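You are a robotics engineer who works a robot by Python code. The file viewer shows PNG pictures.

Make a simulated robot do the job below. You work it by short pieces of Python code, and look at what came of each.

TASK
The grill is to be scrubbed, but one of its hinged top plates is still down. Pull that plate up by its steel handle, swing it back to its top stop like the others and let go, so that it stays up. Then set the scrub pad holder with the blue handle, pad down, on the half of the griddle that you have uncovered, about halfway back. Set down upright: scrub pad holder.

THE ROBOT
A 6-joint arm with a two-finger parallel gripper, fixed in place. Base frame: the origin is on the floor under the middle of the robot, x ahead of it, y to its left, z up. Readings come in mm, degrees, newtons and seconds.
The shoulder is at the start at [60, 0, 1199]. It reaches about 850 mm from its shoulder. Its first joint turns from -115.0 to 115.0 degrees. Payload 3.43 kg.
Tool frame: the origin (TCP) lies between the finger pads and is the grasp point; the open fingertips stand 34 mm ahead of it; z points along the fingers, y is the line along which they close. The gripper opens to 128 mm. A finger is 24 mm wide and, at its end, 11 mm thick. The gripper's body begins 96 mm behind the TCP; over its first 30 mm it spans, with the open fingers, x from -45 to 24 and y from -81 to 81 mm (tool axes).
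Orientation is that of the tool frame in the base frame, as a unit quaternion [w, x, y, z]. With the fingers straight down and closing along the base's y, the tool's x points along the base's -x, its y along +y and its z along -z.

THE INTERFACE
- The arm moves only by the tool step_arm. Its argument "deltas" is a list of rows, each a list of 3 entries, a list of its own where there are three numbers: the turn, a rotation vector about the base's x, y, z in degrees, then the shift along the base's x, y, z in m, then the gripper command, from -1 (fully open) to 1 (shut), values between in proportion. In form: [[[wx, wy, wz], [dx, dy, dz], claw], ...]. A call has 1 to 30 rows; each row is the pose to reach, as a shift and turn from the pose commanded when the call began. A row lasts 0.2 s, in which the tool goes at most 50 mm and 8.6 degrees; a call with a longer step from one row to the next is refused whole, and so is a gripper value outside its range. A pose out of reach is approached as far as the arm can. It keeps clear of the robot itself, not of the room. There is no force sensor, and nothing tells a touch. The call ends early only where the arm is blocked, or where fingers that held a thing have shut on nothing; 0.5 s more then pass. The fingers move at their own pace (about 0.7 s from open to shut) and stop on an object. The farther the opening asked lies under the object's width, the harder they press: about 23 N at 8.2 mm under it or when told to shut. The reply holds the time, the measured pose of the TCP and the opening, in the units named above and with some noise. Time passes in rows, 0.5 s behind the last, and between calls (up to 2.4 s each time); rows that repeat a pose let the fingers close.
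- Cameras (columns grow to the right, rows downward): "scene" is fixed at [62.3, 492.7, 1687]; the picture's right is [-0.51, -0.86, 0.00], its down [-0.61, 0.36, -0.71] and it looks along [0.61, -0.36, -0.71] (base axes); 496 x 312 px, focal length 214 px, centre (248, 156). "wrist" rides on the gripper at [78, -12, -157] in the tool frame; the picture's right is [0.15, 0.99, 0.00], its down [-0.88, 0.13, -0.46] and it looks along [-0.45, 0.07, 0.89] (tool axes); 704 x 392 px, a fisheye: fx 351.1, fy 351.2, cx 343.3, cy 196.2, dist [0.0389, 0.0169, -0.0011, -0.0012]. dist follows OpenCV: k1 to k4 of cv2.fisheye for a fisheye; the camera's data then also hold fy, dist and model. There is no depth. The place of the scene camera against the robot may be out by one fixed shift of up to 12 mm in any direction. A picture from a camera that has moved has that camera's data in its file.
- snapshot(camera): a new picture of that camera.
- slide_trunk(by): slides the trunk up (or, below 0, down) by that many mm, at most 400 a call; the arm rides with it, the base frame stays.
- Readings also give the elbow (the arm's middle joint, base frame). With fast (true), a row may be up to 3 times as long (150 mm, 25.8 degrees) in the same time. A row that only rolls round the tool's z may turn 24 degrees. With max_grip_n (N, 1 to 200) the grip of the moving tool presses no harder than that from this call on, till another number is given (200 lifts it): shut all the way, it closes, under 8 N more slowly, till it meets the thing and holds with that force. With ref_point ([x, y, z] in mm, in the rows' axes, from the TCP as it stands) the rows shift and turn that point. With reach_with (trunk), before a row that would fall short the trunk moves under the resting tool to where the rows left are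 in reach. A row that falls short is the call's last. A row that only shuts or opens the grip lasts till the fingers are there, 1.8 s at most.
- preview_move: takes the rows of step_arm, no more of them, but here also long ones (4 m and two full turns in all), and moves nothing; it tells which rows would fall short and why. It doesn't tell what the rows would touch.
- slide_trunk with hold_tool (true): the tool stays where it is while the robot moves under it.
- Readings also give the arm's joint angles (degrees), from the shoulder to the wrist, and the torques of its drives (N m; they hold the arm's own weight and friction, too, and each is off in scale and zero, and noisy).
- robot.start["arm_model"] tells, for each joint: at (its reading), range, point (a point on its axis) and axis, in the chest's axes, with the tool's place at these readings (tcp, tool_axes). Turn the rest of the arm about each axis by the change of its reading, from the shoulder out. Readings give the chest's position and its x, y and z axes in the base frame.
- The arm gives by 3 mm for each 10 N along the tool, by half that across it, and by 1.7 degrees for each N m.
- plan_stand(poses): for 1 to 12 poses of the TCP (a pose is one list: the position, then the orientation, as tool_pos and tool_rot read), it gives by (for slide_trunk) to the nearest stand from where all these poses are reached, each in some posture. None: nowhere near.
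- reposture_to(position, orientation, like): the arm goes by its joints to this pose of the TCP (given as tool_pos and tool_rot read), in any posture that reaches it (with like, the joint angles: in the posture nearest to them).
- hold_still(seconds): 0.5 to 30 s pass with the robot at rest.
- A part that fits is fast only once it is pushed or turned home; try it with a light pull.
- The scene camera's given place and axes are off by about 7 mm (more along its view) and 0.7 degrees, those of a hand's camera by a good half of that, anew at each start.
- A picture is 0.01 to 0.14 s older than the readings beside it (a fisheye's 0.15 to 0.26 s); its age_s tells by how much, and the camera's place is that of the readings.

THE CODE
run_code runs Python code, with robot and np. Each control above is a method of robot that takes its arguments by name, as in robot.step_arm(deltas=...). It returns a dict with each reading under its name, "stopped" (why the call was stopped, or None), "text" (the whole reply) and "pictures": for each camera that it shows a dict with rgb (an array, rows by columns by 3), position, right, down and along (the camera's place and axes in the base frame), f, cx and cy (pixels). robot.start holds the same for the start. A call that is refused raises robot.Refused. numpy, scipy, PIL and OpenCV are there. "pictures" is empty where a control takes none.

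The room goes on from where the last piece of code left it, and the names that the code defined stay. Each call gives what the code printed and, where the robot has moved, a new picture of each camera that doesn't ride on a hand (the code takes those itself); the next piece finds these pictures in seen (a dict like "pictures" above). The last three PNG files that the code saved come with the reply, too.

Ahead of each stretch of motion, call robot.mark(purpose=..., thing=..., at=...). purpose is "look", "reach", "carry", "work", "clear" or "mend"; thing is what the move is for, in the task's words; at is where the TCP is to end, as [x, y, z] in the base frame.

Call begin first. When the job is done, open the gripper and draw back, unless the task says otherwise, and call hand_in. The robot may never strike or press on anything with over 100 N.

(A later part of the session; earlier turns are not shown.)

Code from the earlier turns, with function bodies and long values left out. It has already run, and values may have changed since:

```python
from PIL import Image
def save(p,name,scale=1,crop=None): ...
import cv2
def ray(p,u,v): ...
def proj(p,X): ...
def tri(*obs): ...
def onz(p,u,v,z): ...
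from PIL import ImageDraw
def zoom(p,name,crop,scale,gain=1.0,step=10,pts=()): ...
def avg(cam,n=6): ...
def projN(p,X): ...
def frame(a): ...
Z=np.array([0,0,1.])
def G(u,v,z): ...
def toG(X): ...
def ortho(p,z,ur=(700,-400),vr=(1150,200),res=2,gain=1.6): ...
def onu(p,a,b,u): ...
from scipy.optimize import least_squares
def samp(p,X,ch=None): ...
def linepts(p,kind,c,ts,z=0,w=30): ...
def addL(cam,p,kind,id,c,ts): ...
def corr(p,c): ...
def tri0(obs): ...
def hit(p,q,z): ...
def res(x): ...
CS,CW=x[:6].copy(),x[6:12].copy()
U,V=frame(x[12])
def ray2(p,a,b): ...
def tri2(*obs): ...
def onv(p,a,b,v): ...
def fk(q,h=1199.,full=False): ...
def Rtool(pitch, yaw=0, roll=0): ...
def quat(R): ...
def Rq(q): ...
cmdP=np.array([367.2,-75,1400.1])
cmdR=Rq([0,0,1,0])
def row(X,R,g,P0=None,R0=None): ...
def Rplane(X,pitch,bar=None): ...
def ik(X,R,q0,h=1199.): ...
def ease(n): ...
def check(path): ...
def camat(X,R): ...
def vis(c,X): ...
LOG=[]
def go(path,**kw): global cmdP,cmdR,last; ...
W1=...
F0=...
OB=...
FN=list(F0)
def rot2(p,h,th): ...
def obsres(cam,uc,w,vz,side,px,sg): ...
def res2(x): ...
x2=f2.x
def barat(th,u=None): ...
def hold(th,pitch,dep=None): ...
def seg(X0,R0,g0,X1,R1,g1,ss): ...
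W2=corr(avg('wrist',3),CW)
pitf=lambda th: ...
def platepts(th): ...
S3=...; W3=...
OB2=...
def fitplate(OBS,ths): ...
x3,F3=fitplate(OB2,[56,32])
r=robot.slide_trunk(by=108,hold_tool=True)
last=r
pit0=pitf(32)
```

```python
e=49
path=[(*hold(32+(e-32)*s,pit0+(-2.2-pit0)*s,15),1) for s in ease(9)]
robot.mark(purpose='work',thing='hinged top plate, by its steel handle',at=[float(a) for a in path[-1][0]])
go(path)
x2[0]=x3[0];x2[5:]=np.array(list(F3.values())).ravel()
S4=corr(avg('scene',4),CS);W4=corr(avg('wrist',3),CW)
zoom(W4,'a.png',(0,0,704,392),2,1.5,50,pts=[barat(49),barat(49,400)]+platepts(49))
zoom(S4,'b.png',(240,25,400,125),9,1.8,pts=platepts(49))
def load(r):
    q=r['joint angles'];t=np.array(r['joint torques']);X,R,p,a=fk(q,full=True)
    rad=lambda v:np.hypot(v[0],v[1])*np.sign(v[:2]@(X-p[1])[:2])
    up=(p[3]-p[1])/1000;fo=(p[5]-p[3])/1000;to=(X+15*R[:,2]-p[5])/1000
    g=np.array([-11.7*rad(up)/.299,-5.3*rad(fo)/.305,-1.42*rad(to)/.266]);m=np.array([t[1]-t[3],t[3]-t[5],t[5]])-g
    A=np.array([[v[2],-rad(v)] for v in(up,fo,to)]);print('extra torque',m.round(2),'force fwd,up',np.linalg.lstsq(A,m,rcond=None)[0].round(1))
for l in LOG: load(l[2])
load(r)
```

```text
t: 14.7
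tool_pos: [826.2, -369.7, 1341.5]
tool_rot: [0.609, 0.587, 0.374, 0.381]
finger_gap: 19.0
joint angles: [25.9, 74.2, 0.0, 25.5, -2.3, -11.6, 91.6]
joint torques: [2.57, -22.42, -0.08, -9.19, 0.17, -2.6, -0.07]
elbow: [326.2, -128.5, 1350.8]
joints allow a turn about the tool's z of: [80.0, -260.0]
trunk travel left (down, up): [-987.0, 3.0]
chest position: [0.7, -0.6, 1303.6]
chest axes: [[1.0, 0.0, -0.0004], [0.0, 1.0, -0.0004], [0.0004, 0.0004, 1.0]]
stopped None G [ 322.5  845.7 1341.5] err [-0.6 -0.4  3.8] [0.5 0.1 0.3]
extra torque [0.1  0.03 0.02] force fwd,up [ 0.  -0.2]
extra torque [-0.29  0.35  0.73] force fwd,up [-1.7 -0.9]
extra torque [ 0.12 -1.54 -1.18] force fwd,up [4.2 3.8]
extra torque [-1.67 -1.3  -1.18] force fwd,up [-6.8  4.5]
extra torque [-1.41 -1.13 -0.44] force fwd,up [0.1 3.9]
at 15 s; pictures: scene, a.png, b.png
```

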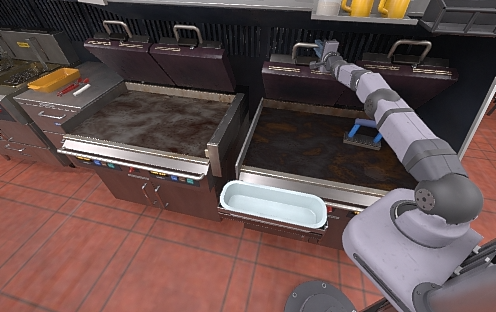

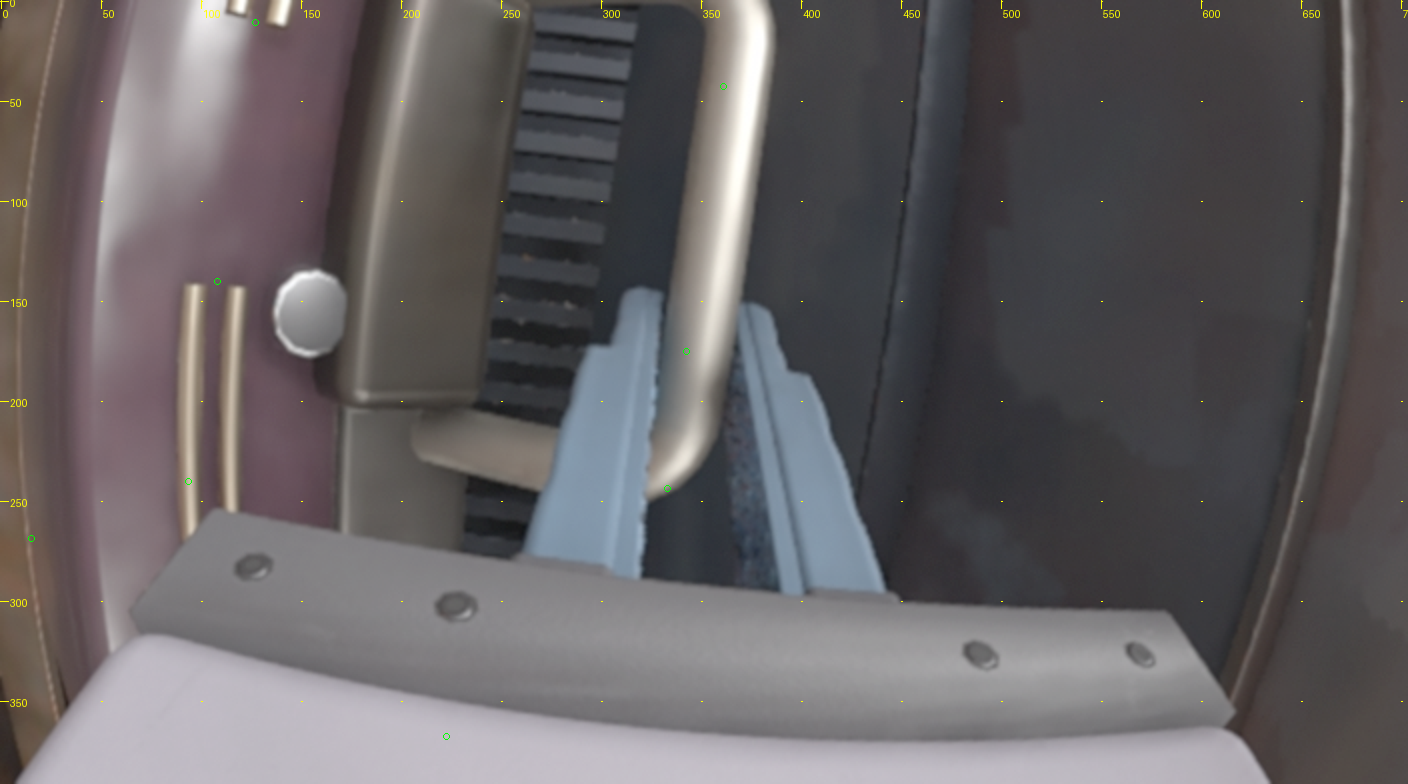

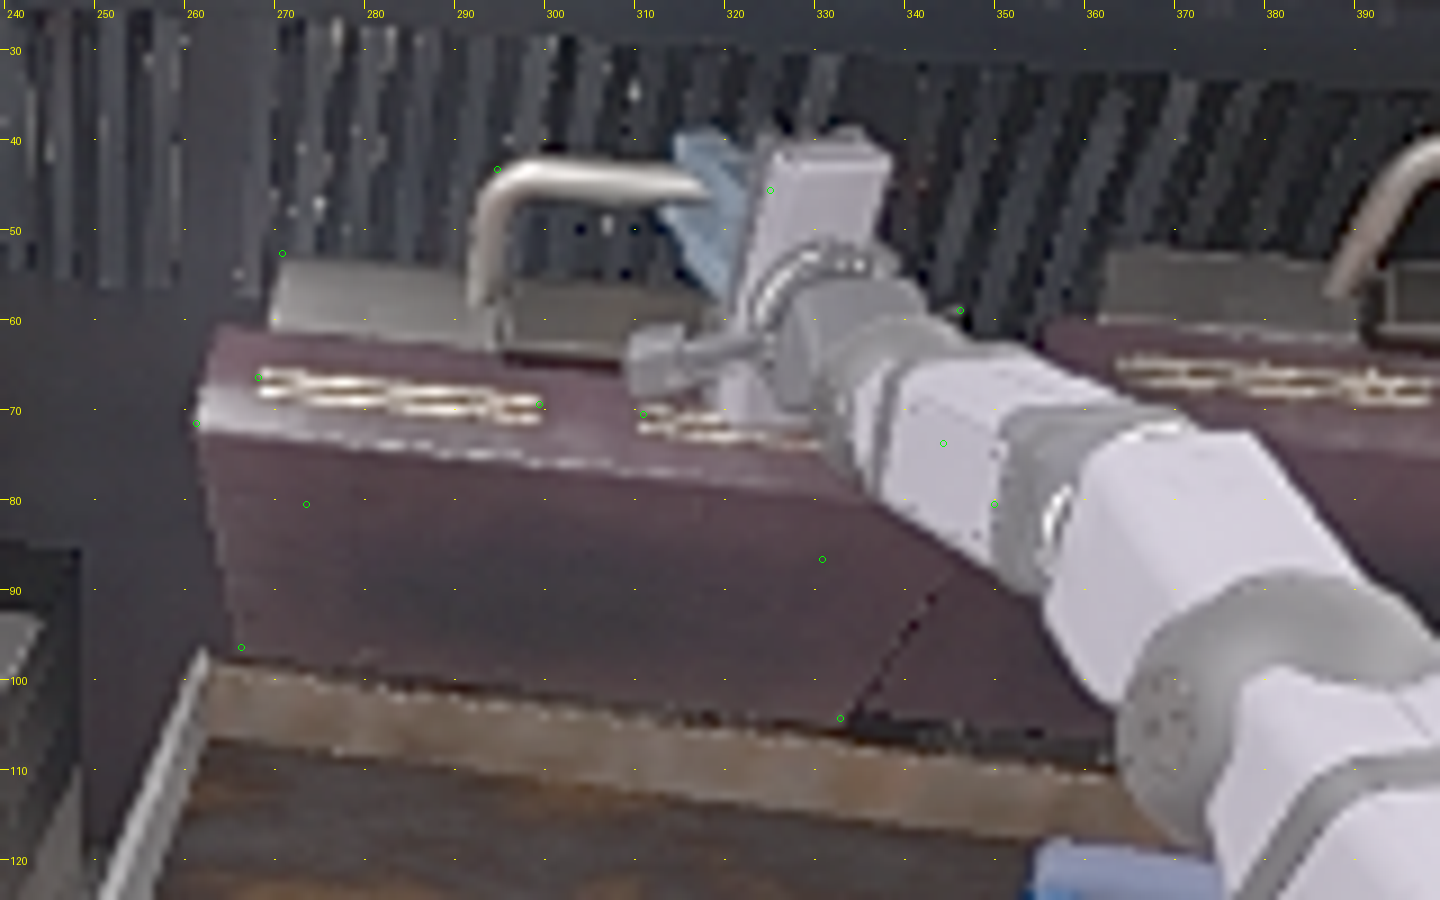

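```python
Xc,Rc=cmdP.copy(),cmdR.copy()
robot.mark(purpose='clear',thing='steel handle of the top plate',at=[float(a) for a in Xc+[0,0,7]])
go([(Xc+[0,0,2.5],Rc,0.62),(Xc+[0,0,5],Rc,0.48),(Xc+[0,0,7],Rc,0.36)])
Sa=corr(robot.snapshot(camera='scene')['pictures']['scene'],CS)
S5=corr(avg('scene',4),CS);W5=corr(avg('wrist',3),CW)
zoom(W5,'a.png',(0,0,704,392),2,1.5,50,pts=[barat(55.7),barat(55.7,400)]+platepts(55.7))
zoom(S5,'b.png',(240,25,400,125),9,1.8,pts=platepts(55.7));load(last)
```

```text
t: 15.6
tool_pos: [825.0, -370.4, 1346.2]
tool_rot: [0.614, 0.585, 0.371, 0.379]
finger_gap: 40.7
joint angles: [25.8, 73.4, 0.0, 26.6, 0.2, -12.4, 89.1]
joint torques: [0.34, -18.95, -0.05, -6.77, -0.01, -1.23, -0.03]
elbow: [323.7, -127.4, 1354.2]
joints allow a turn about the tool's z of: [80.0, -260.0]
trunk travel left (down, up): [-987.0, 3.0]
chest position: [0.9, 0.1, 1304.4]
chest axes: [[1.0, 0.0, 0.0], [0.0, 1.0, 0.0002], [0.0, -0.0002, 1.0]]
stopped None G [ 321.1  845.4 1346.2] err [-1.9 -0.7  1.5] [-0.1  0.1 -0.2]
extra torque [-0.65 -0.25  0.19] force fwd,up [-6.5  0.5]
at 16 s; pictures: scene, a.png, b.png
```

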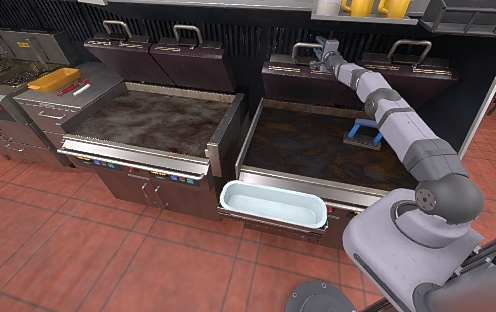

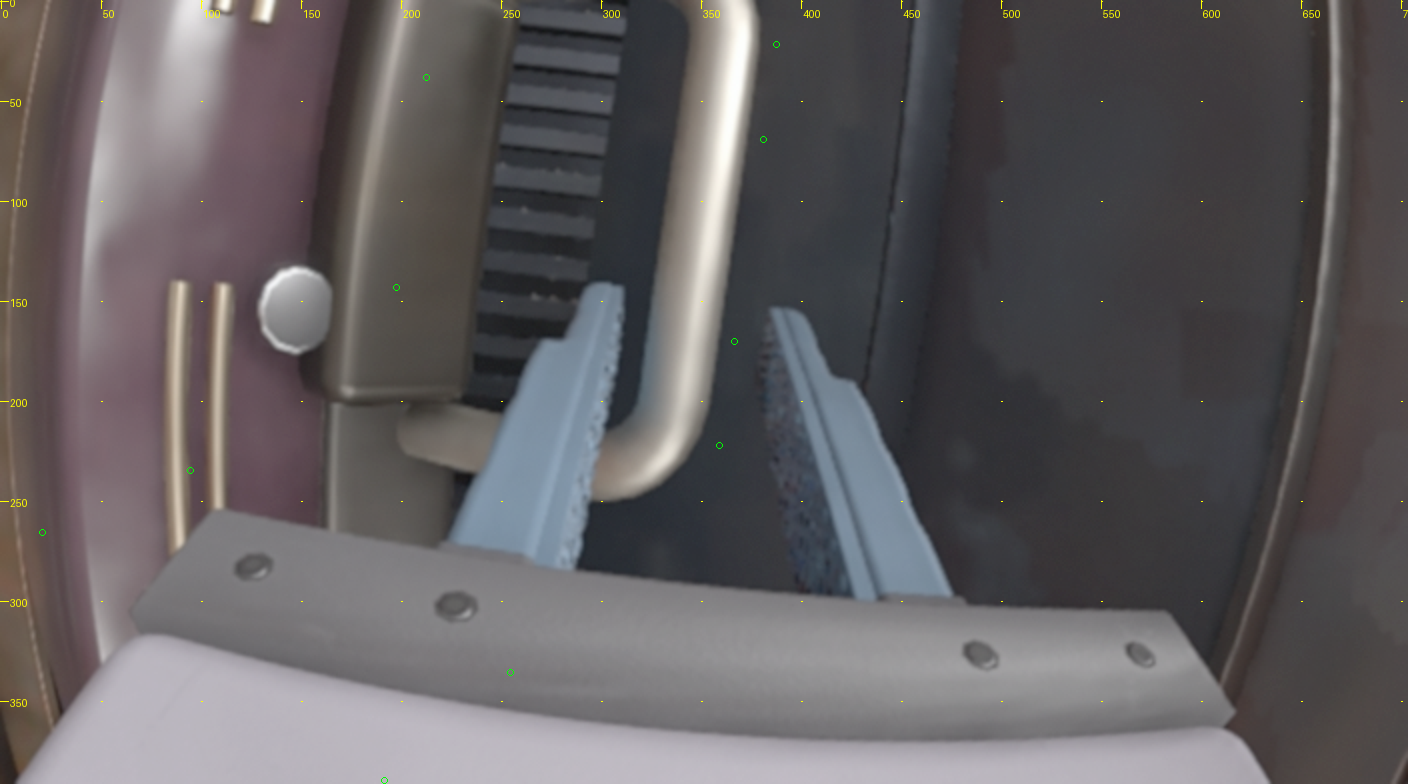

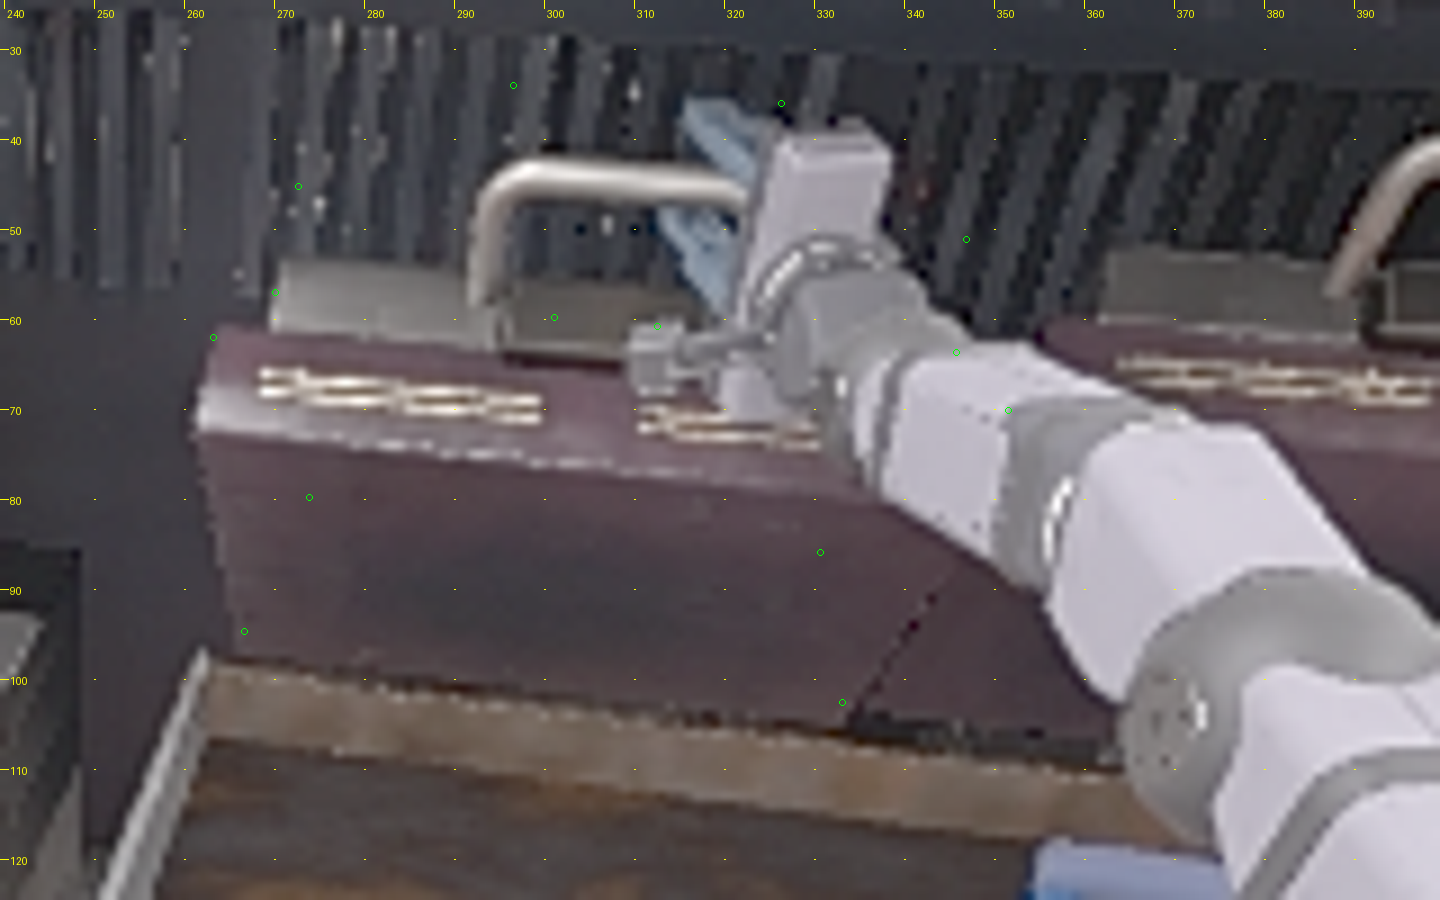

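```python
W5b=corr(avg('wrist',3),CW)
print('creep',np.abs(W5b['rgb'].astype(float)-W5['rgb']).mean(),cv2.phaseCorrelate(W5['rgb'][100:250,60:250].mean(2),W5b['rgb'][100:250,60:250].mean(2)))
OB3=OB2+[(W5,3,'si',1,(121.5,9),2),(W5,3,'si',-1,(101,140.5),2),(W5,3,'bar',0,(352,100),2),(W5,3,'cb',0,(163,240),3),(W5,3,'root',-1,(208,213),4),
(S5,3,'bar',0,(308,44.7),.5),(S5,3,'bar',1,(293.8,43.6),.7),(S5,3,'ct',1,(270.7,53.3),.5),(S5,3,'cb',1,(269.3,61),.5),(S5,3,'so',1,(268,66.8),.5),(S5,3,'si',1,(299.5,70),.5),(S5,3,'si',-1,(310.5,71),.5),(S5,3,'fb',1,(261.3,72),.7),(S5,3,'rb',1,(266,97),.7),(S5,3,'rb',-1,(333,104.5),.7)]
x4,F4=fitplate(OB3,[56,32,49]);HG=x4[2:4].copy();BAR=F4['bar'][1:].copy();TH=x4[6];print(F4['root'])
x2[0]=x4[0];x2[5:]=np.array(list(F4.values())).ravel()
for c in(620,672,695): print(c,ray2(W3,c,100),tri2((W3,c,100),(S5,280,9)),tri2((W3,c,100),(S5,340,20)))
print('edge',tri2((W3,620,100),(W5,661,100)),'hood lip',tri2((W1,636,100),(W3,503,100),(W5,470,100)),'slots top',tri2((W1,516,100),(W5,299,100)))
def handle_cl(th,r=25):
    b=rot2(BAR,HG,th);ro=rot2(F4['root'][1:],HG,th);d=(ro-b)/np.linalg.norm(ro-b);u0=x4[0]-F4['bar'][0]
    pts=[G(u,*b) for u in np.arange(u0+r+40,u0+r,-2)]
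    pts+=[G(u0+r-r*np.sin(a),*(b+d*r*(1-np.cos(a)))) for a in np.linspace(0,np.pi/2,20)]
    pts+=[G(u0,*(b+d*t)) for t in np.arange(r,80,2)]
    return np.array(pts)
zoom(W5,'a.png',(180,110,400,280),6,1.4,20,pts=handle_cl(TH)[::2])
```

```text
creep 1.9277174648268398 ((0.020188885686096114, 0.012039899250680719), 1.0194283052619477)
[ 363.1  463.7 1117.8  864.1   55.6   31.6   48.9] [0.4 1.5 5.4 4.5 0.7 0.4 0.6] 28.6 178
bar [ 73.3 589.2 981.2] [array([ 916.1, 1366.4]), array([ 729.3, 1241.1]), array([ 858.7, 1339.4])]
si [ 29.3 645.  878.4] [array([ 862.7, 1262.3]), array([ 722.8, 1124.3]), array([ 817.8, 1229.7])]
fb [224.1 651.8 849.5] [array([ 842.7, 1240.4]), array([ 713.4, 1096.1]), array([ 800.5, 1205.6])]
[ 73.04238375 668.70893135 955.22733407]
620 (array([ 544.44374909, 1227.21850799]), array([0.68956438, 0.72422439])) [ 793.6 1488.9] [ 771.1 1465.3]
672 (array([ 544.44374909, 1227.21850799]), array([0.58542997, 0.81072298])) [ 740.2 1498.4] [ 723.4 1475. ]
695 (array([ 544.44374909, 1227.21850799]), array([0.53722405, 0.84343958])) [ 719.5 1502.1] [ 704.7 1478.8]
edge [ 800.4 1496.1] hood lip [1017.1 1479.4] slots top [1348.3 1288.1]
at 16 s; pictures: a.png
```

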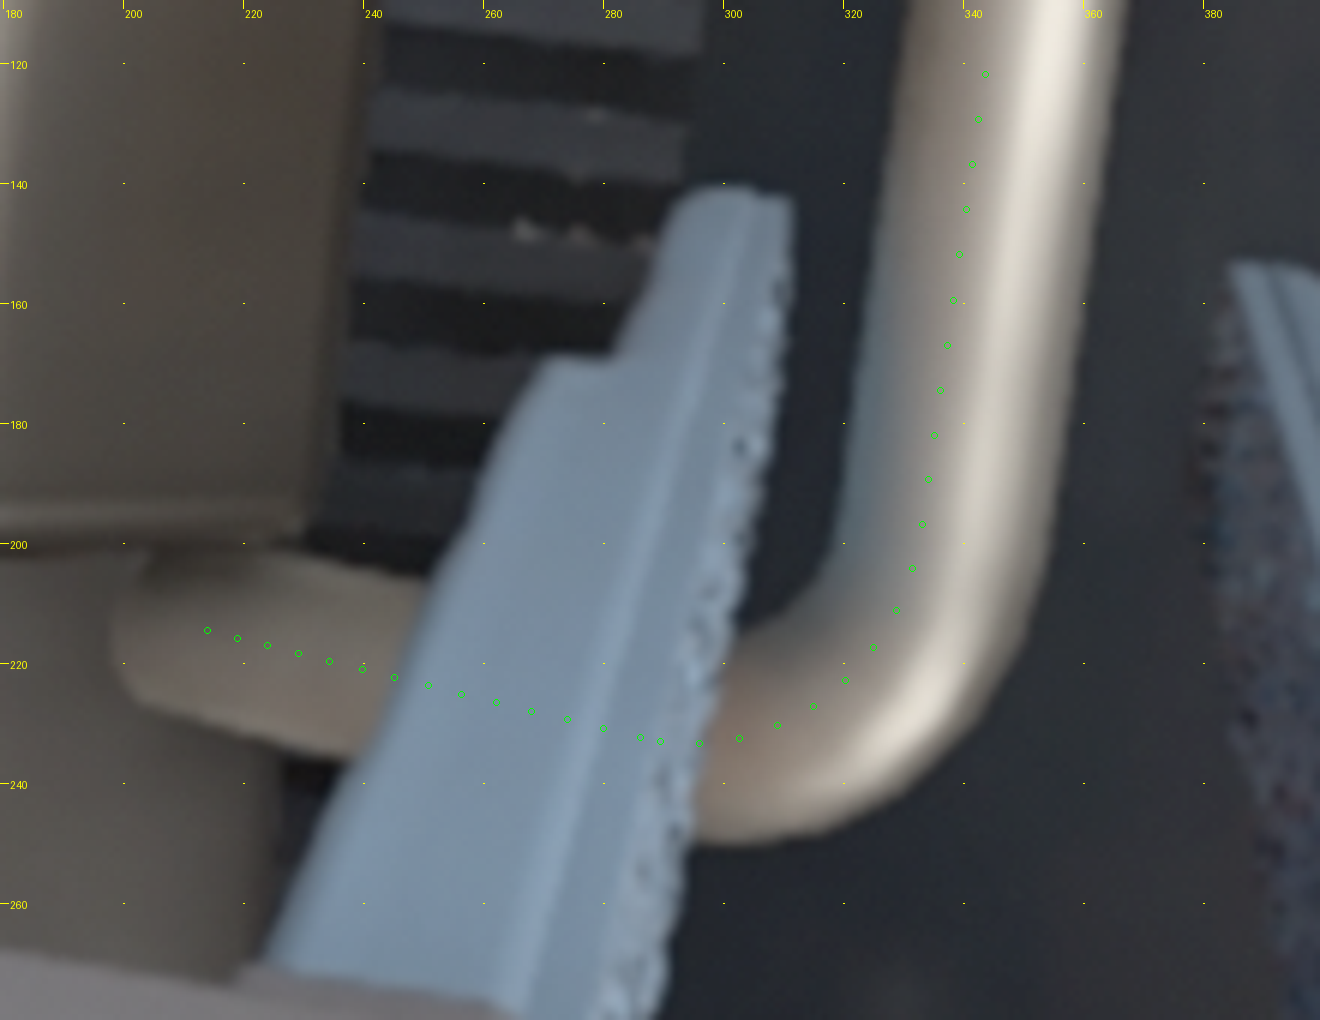

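```python
HT=last['chest position'][2];SHP=np.array([60.5,0,HT-1.4])
CT=np.array([0,69.5,34.])
def contact(th):
    b=rot2(BAR,HG,th);ro=rot2(F4['root'][1:],HG,th);d=(ro-b)/np.linalg.norm(ro-b);return G(297,*(b+d*7))-10*V-1.5*Z
rad=contact(54.8)-SHP;rad/=np.linalg.norm(rad)
xx=-Z-(-Z@rad)*rad;xx/=np.linalg.norm(xx);yy=np.cross(rad,xx);al=np.arctan2(69.5,285)
Rp=np.stack([xx,yy*np.cos(al)+rad*np.sin(al),rad*np.cos(al)-yy*np.sin(al)],1);print([toG(Rp[:,i]*100) for i in range(3)],np.linalg.det(Rp))
pushX=lambda th:contact(th)-Rp@CT
for th in(54,54.5,54.75,55,55.6): print(th,np.linalg.norm(pushX(th)-251*Rp[:,2]-SHP).round(1))
Xb=cmdP-43*cmdR[:,2]-3*Z;Xs=pushX(47.6)
path=[(cmdP+(Xb-cmdP)*s,cmdR,0.36) for s in(.25,.65,1)]
ss=np.arange(1,12)/11
for s,(X,R,g) in zip(ss,seg(Xb,cmdR,0,Xs,Rp,0,ss)): path.append((X-V*6*np.sin(np.pi*s),R,0.36-1.36*np.clip((s-.25)/.65,0,1)))
pathA=path
pathB=[(pushX(47.6+(54.7-47.6)*s),Rp,-1) for s in(.13,.32,.52,.70,.84,.93,.98,1)]
q=np.array(last['joint angles']);hc=handle_cl(TH)
for X,R,g in pathA+pathB:
    q,e=ik(X,R,q,HT);gp=(1-g)*32
    tips=np.array([X+R@[a,s*(gp+b),c] for a in(-12,0,12) for s in(1,-1) for b in(0,11) for c in(34,24,14,4)])
    body=np.array([X+R@[a,b,c] for a in(-45,24) for b in(-81,81) for c in(-96,-170)])
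    print(toG(X),q.round(0),round(e,1),round(g,2),'handle gap',(np.linalg.norm(tips[:,None]-hc,axis=2).min()-10).round(1),'low',tips[:,2].min().round(),'top',body[:,2].max().round(),'cam',toG(X+R@[78,-12,-157]).round())
print(check(pathA+pathB),robot.preview_move(deltas=[row(*p) for p in pathA+pathB])['text'])
```

```text
[array([  1.7,   5.6, -99.8]), array([99.9, -4.9,  1.4]), array([ 4.8, 99.7,  5.7])] 0.9999999999999997
54 596.4
54.5 600.6
54.75 602.7
55 604.9
55.6 609.9
[ 319.5  836.  1343.5] [ 26.  68.   0.  38.  -0. -18.  89.] 0.0 0.36 handle gap 5.4 low 1312.0 top 1421.0 cam [ 341.  663. 1324.]
[ 313.9  819.7 1341.7] [ 26.  62.   0.  50.  -0. -24.  89.] 0.0 0.36 handle gap 6.8 low 1310.0 top 1420.0 cam [ 336.  646. 1323.]
[ 308.9  805.5 1340. ] [ 26.  58.   0.  58.  -0. -28.  89.] 0.0 0.36 handle gap 14.0 low 1309.0 top 1418.0 cam [ 331.  632. 1321.]
[ 301.4  804.3 1338.5] [ 26.  57.   0.  60.   3. -28.  79.] 0.0 0.36 handle gap 13.1 low 1306.0 top 1423.0 cam [ 325.  632. 1311.]
[ 293.8  803.2 1336.9] [ 26.  56.   0.  62.   6. -28.  68.] 0.0 0.36 handle gap 14.6 low 1303.0 top 1427.0 cam [ 318.  633. 1302.]
[ 286.3  802.3 1335.3] [ 26.  55.   0.  63.   9. -28.  57.] 0.0 0.31 handle gap 19.5 low 1300.0 top 1428.0 cam [ 309.  634. 1292.]
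[ 278.7  801.8 1333.7] [ 26.  54.   0.  64.  12. -28.  46.] 0.0 0.12 handle gap 21.5 low 1294.0 top 1428.0 cam [ 300.  635. 1283.]
[ 271.2  801.8 1332.1] [ 26.  54.   0.  65.  16. -29.  35.] 0.0 -0.07 handle gap 21.7 low 1290.0 top 1425.0 cam [ 289.  637. 1274.]
[ 263.6  802.2 1330.5] [ 26.  54.   0.  65.  19. -30.  25.] 0.0 -0.26 handle gap 20.9 low 1288.0 top 1419.0 cam [ 278.  640. 1265.]
[ 256.1  803.1 1328.9] [ 26.  54.   0.  65.  21. -31.  15.] 0.0 -0.45 handle gap 19.3 low 1288.0 top 1411.0 cam [ 265.  643. 1258.]
[ 248.6  804.5 1327.4] [ 26.  55.   0.  65.  23. -32.   5.] 0.0 -0.64 handle gap 17.3 low 1290.0 top 1402.0 cam [ 252.  646. 1251.]
[ 241.   806.2 1325.8] [ 26.  55.   0.  65.  25. -34.  -4.] 0.0 -0.83 handle gap 15.7 low 1294.0 top 1390.0 cam [ 238.  650. 1245.]
[ 233.5  808.2 1324.2] [ 26.  56.   0.  65.  26. -36. -13.] 0.0 -1.0 handle gap 12.4 low 1301.0 top 1377.0 cam [ 223.  654. 1240.]
[ 225.9  810.3 1322.6] [ 27.  57.   0.  64.  26. -38. -21.] 0.0 -1.0 handle gap 9.8 low 1310.0 top 1363.0 cam [ 208.  659. 1236.]
[ 225.9  817.8 1326.8] [ 27.  58.   0.  61.  27. -36. -22.] 0.0 -1 handle gap 3.1 low 1314.0 top 1367.0 cam [ 208.  666. 1240.]
[ 225.9  828.9 1332.8] [ 27.  60.   0.  56.  29. -33. -25.] 0.0 -1 handle gap -8.8 low 1320.0 top 1373.0 cam [ 208.  677. 1246.]
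[ 225.9  840.7 1338.8] [ 28.  63.   0.  49.  31. -29. -28.] 0.0 -1 handle gap -7.2 low 1326.0 top 1379.0 cam [ 208.  689. 1252.]
[ 225.9  851.4 1344. ] [ 28.  66.   0.  42.  35. -26. -32.] 0.0 -1 handle gap -7.2 low 1331.0 top 1385.0 cam [ 208.  700. 1257.]
[ 225.9  859.9 1347.8] [ 28.  69.   0.  35.  39. -22. -37.] 0.0 -1 handle gap -8.4 low 1335.0 top 1388.0 cam [ 208.  708. 1261.]
[ 225.9  865.3 1350.2] [ 28.  72.   0.  29.  45. -20. -43.] 0.0 -1 handle gap -2.8 low 1337.0 top 1391.0 cam [ 208.  714. 1263.]
[ 225.9  868.4 1351.5] [ 28.  75.   0.  24.  50. -18. -49.] 0.0 -1 handle gap 0.4 low 1339.0 top 1392.0 cam [ 208.  717. 1265.]
[ 225.9  869.6 1352. ] [ 28.  76.   0.  21.  54. -17. -52.] 0.0 -1 handle gap 1.8 low 1339.0 top 1393.0 cam [ 208.  718. 1265.]
[17.3  8.2] every row is in reach
at 16 s; pictures: scene
```

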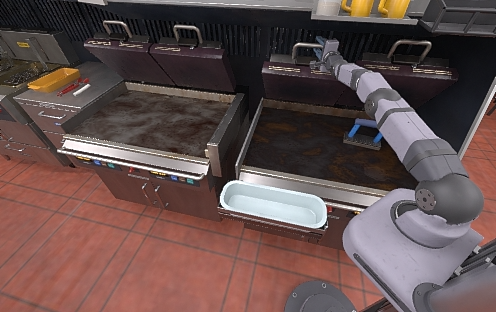

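```python
robot.mark(purpose='reach',thing='steel handle of the top plate',at=[float(a) for a in Xs])
go(pathA)
S6=corr(avg('scene',4),CS);W6=corr(avg('wrist',3),CW)
Xm=np.array(last['tool_pos']);Rm=Rq(last['tool_rot']);print('tip',toG(Xm+Rm@CT),'want',toG(contact(47.6)+1.5*Z))
zoom(W6,'a.png',(0,0,704,392),2,1.5,50,pts=list(handle_cl(TH)[::4])+[Xm+Rm@[a,b,34] for a in(-12,12) for b in(64,75)])
zoom(S6,'b.png',(240,25,400,125),9,1.8,pts=platepts(TH))
```

```text
t: 18.9
tool_pos: [732.5, -413.3, 1323.1]
tool_rot: [0.68, 0.25, 0.639, -0.259]
finger_gap: 127.8
joint angles: [26.6, 56.9, 0.0, 64.6, 25.9, -37.9, -21.4]
joint torques: [0.96, -17.81, -0.02, -5.94, -0.4, -1.16, -0.04]
elbow: [298.9, -118.7, 1436.3]
joints allow a turn about the tool's z of: [190.0, -150.0]
trunk travel left (down, up): [-987.0, 3.0]
chest position: [1.0, 0.3, 1304.4]
chest axes: [[1.0, 0.0, -0.0001], [0.0, 1.0, 0.0], [0.0001, 0.0, 1.0]]
stopped None G [ 225.4  810.3 1323.1] err [-0.5 -0.   0.5] [-0.1 -0.3 -0. ]
tip [ 296.5  840.8 1325.7] want [ 297.   840.8 1327. ]
at 19 s; pictures: scene, a.png, b.png
```

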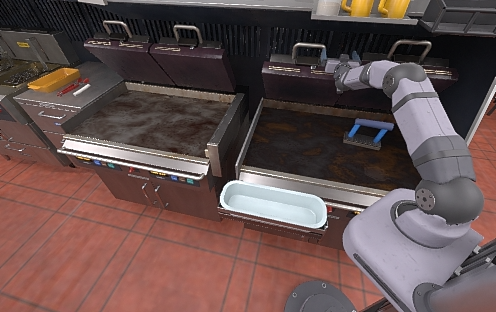

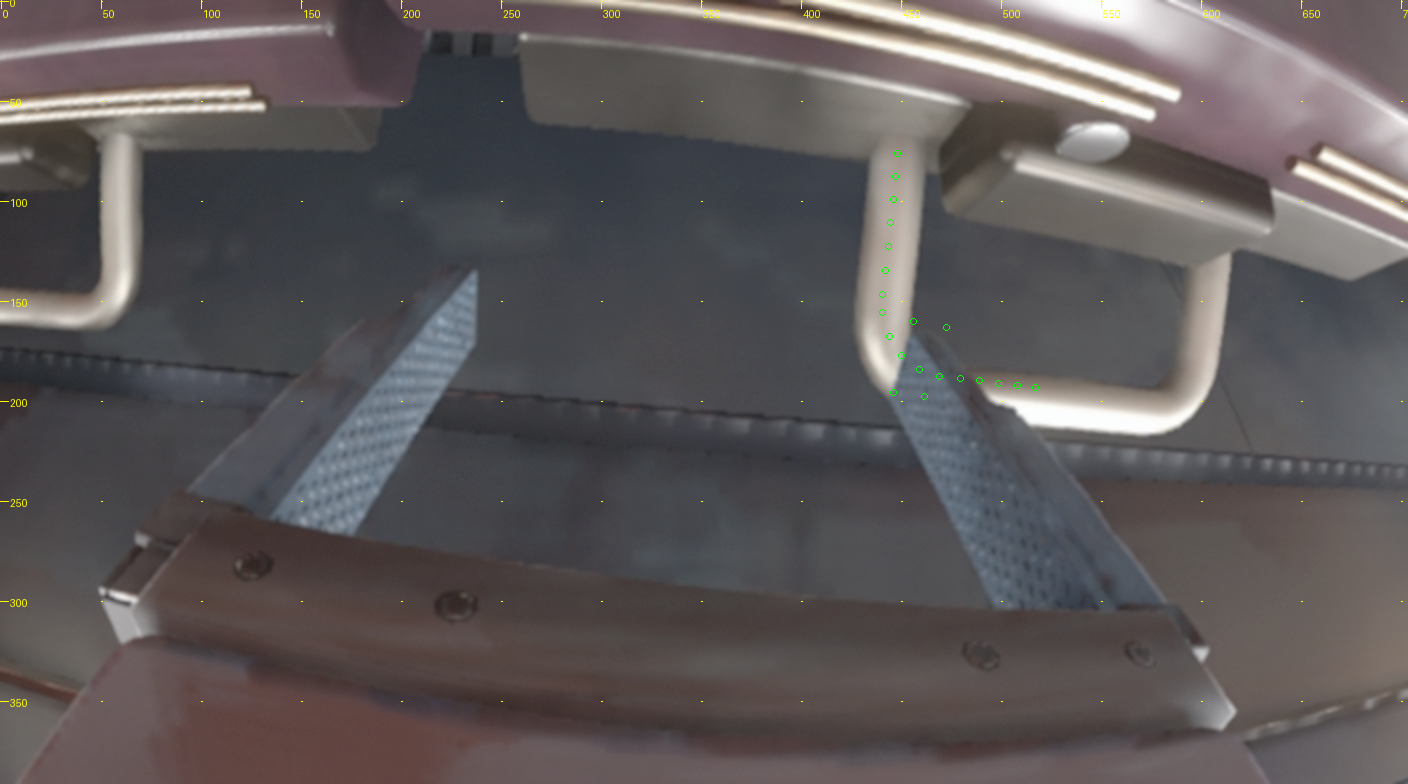

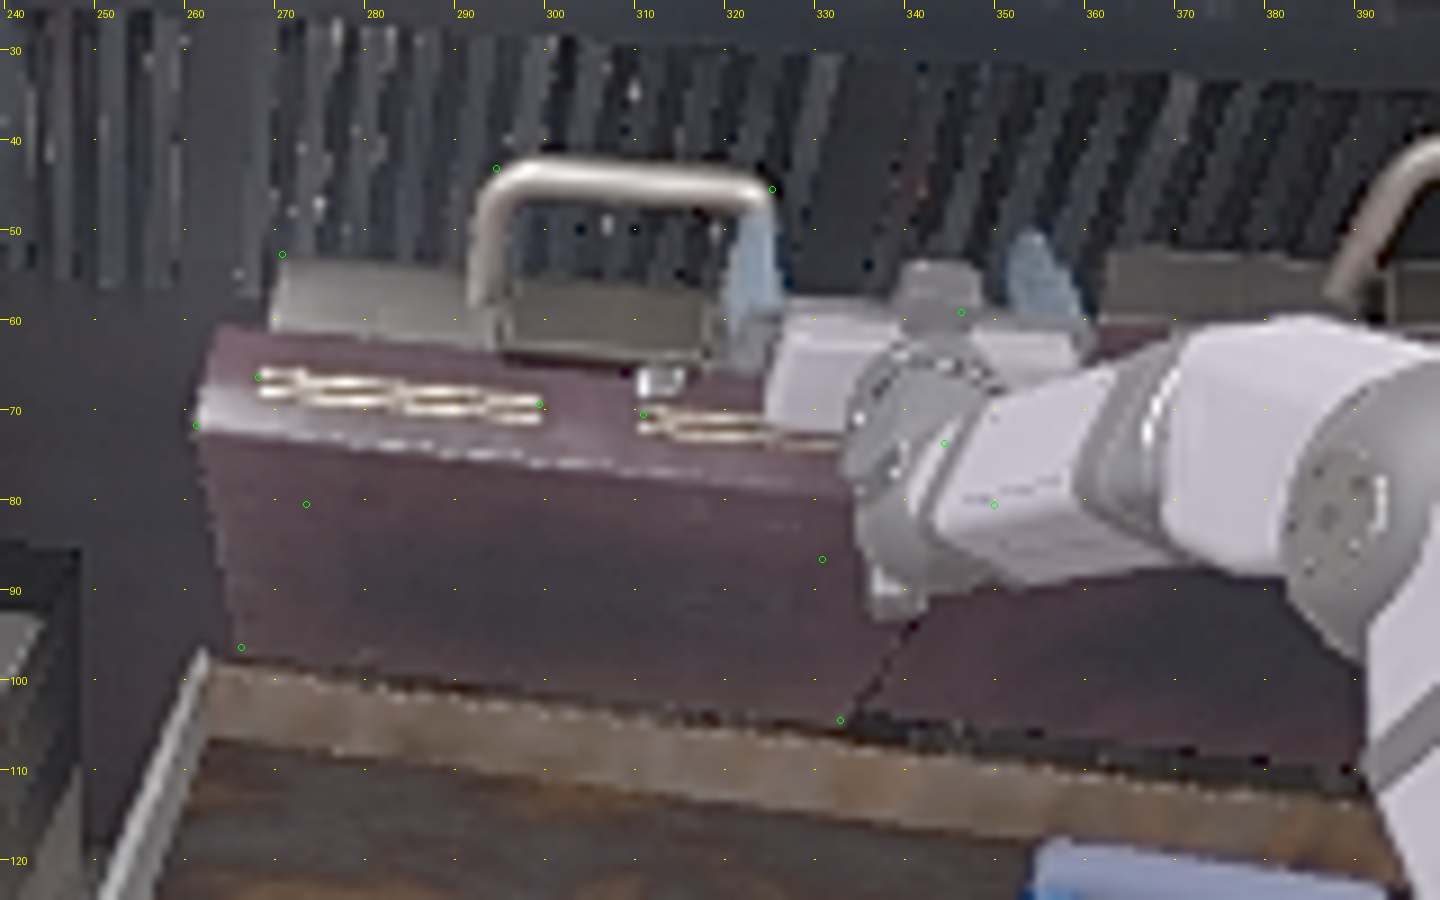

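```python
pushX2=lambda th:pushX(th)+2.5*Z
for te in(54.7,54.8,54.9,55,55.2):
    pathB=[(pushX2(47.6+(te-47.6)*s),Rp,-1) for s in(.13,.32,.52,.70,.84,.93,.98,1)]
    print(te,np.linalg.norm(pushX2(te)-251*Rp[:,2]-SHP).round(1),robot.preview_move(deltas=[row(*p) for p in pathB])['text'])
te=54.85
pathB=[(pushX2(47.6+(te-47.6)*s),Rp,-1) for s in(.13,.32,.52,.70,.84,.93,.98,1)]
robot.mark(purpose='work',thing='hinged top plate, by its steel handle',at=[float(a) for a in pathB[-1][0]])
go(pathB)
S7=corr(avg('scene',4),CS);W7=corr(avg('wrist',3),CW)
Xm=np.array(last['tool_pos']);Rm=Rq(last['tool_rot']);print('tip',toG(Xm+Rm@CT))
zoom(W7,'a.png',(0,0,704,392),2,1.5,50,pts=list(handle_cl(55.6)[::4])+[G(u,*rot2(BAR,HG,55.6)) for u in(-80,-50,380,410)])
zoom(S7,'b.png',(240,25,440,125),7,1.8,pts=platepts(55.6))
```

```text
54.7 602.5 every row is in reach
54.8 603.3 every row is in reach
54.9 604.2 every row is in reach
55 605.0 every row is in reach
55.2 606.7 every row is in reach
t: 20.8
tool_pos: [774.8, -454.2, 1355.9]
tool_rot: [0.681, 0.251, 0.639, -0.255]
finger_gap: 127.9
joint angles: [28.6, 76.3, 0.0, 20.0, 54.9, -16.4, -53.6]
joint torques: [1.66, -18.31, -0.04, -6.66, -0.35, -0.82, -0.12]
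elbow: [321.5, -143.2, 1335.5]
joints allow a turn about the tool's z of: [250.0, -120.0]
trunk travel left (down, up): [-987.0, 3.0]
chest position: [-0.2, 1.0, 1303.6]
chest axes: [[1.0, 0.0, 0.0003], [0.0, 1.0, -0.0004], [-0.0003, 0.0004, 1.0]]
stopped None G [ 226.4  869.1 1355.9] err [ 0.4 -1.7  0.8] [-0.   0.1  0.2]
tip [ 297.5  899.3 1359. ]
at 21 s; pictures: scene, a.png, b.png
```

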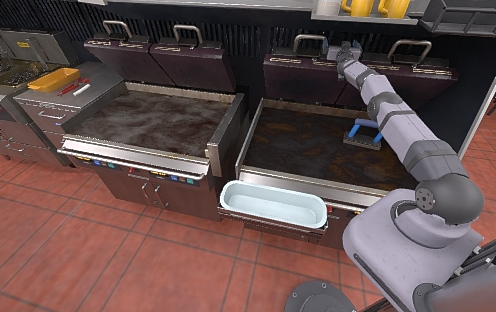

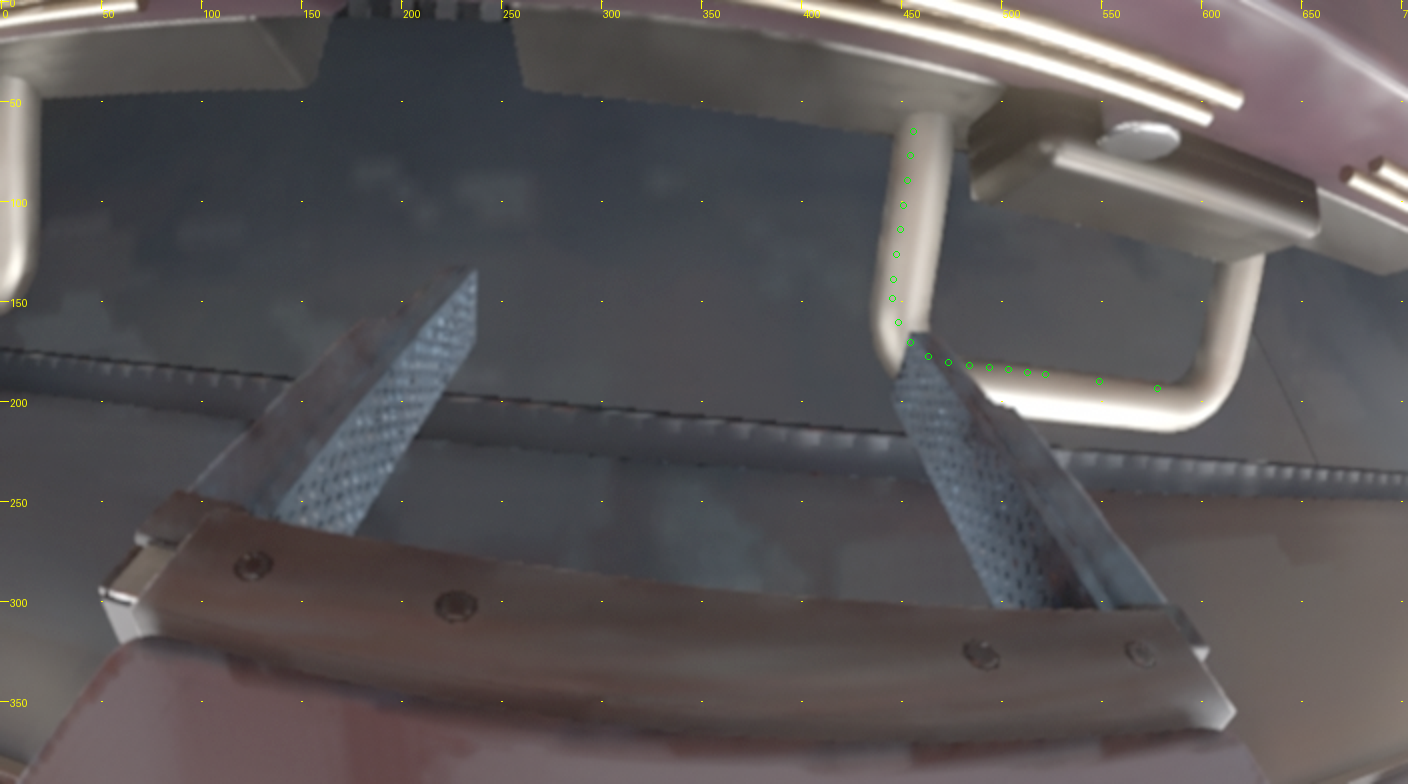

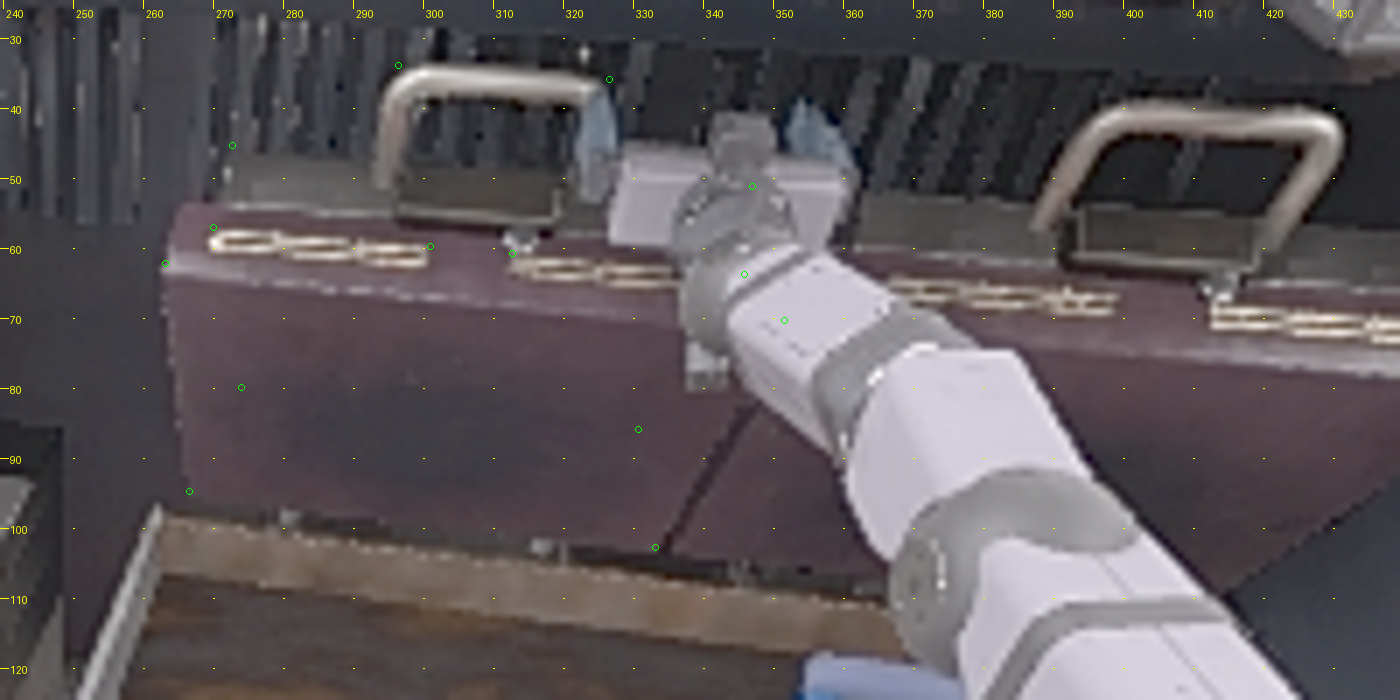

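```python
def front(p,v,ur,zr,res,gain=1.6):
    us=np.arange(ur[0],ur[1],-res);zs=np.arange(zr[0],zr[1],-res)
    uu,zz=np.meshgrid(us,zs);X=uu[...,None]*U+v*V+zz[...,None]*Z
    m=projN(p,X).astype(np.float32);im=cv2.remap(p['rgb'],m[...,0],m[...,1],cv2.INTER_CUBIC)
    im=Image.fromarray((255*(im/255.)**(1/gain)).astype(np.uint8));d=ImageDraw.Draw(im)
    for z in range(int(zr[1]),int(zr[0]),20):
        y=(zr[0]-z)/res
        for x in range(0,im.width,12): d.point([x,y],fill='yellow')
        d.text((2,y),str(z),fill='yellow')
    return im
front(W7,900,(480,-100),(1400,1240),.4).save('a.png')
front(S7,863,(1300,-350),(1420,1180),1.1).save('b.png')
front(S7,863,(620,-350),(1420,1180),.65).save('c.png')
for cam in(W7,S7):
  for n in('si','cb','ct','bar'):
    o=toG(cam['position'])[1:];vv=900 if cam is W7 else 863
    print(n,[round(o[1]+(p[1]-o[1])*(vv-o[0])/(p[0]-o[0]),1) for p in[rot2(F4[n][1:],HG,t) for t in(53.6,54.6,55.6)]])
```

```text
si [np.float64(1245.4), np.float64(1252.9), np.float64(1259.6)]
cb [np.float64(1262.3), np.float64(1266.4), np.float64(1270.1)]
ct [np.float64(1285.1), np.float64(1287.3), np.float64(1289.2)]
bar [np.float64(1359.7), np.float64(1359.3), np.float64(1358.7)]
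si [np.float64(1247.8), np.float64(1255.0), np.float64(1262.0)]
cb [np.float64(1274.7), np.float64(1280.7), np.float64(1286.5)]
ct [np.float64(1310.1), np.float64(1315.3), np.float64(1320.3)]
bar [np.float64(1368.6), np.float64(1374.5), np.float64(1380.1)]
at 21 s; pictures: a.png, b.png, c.png
```

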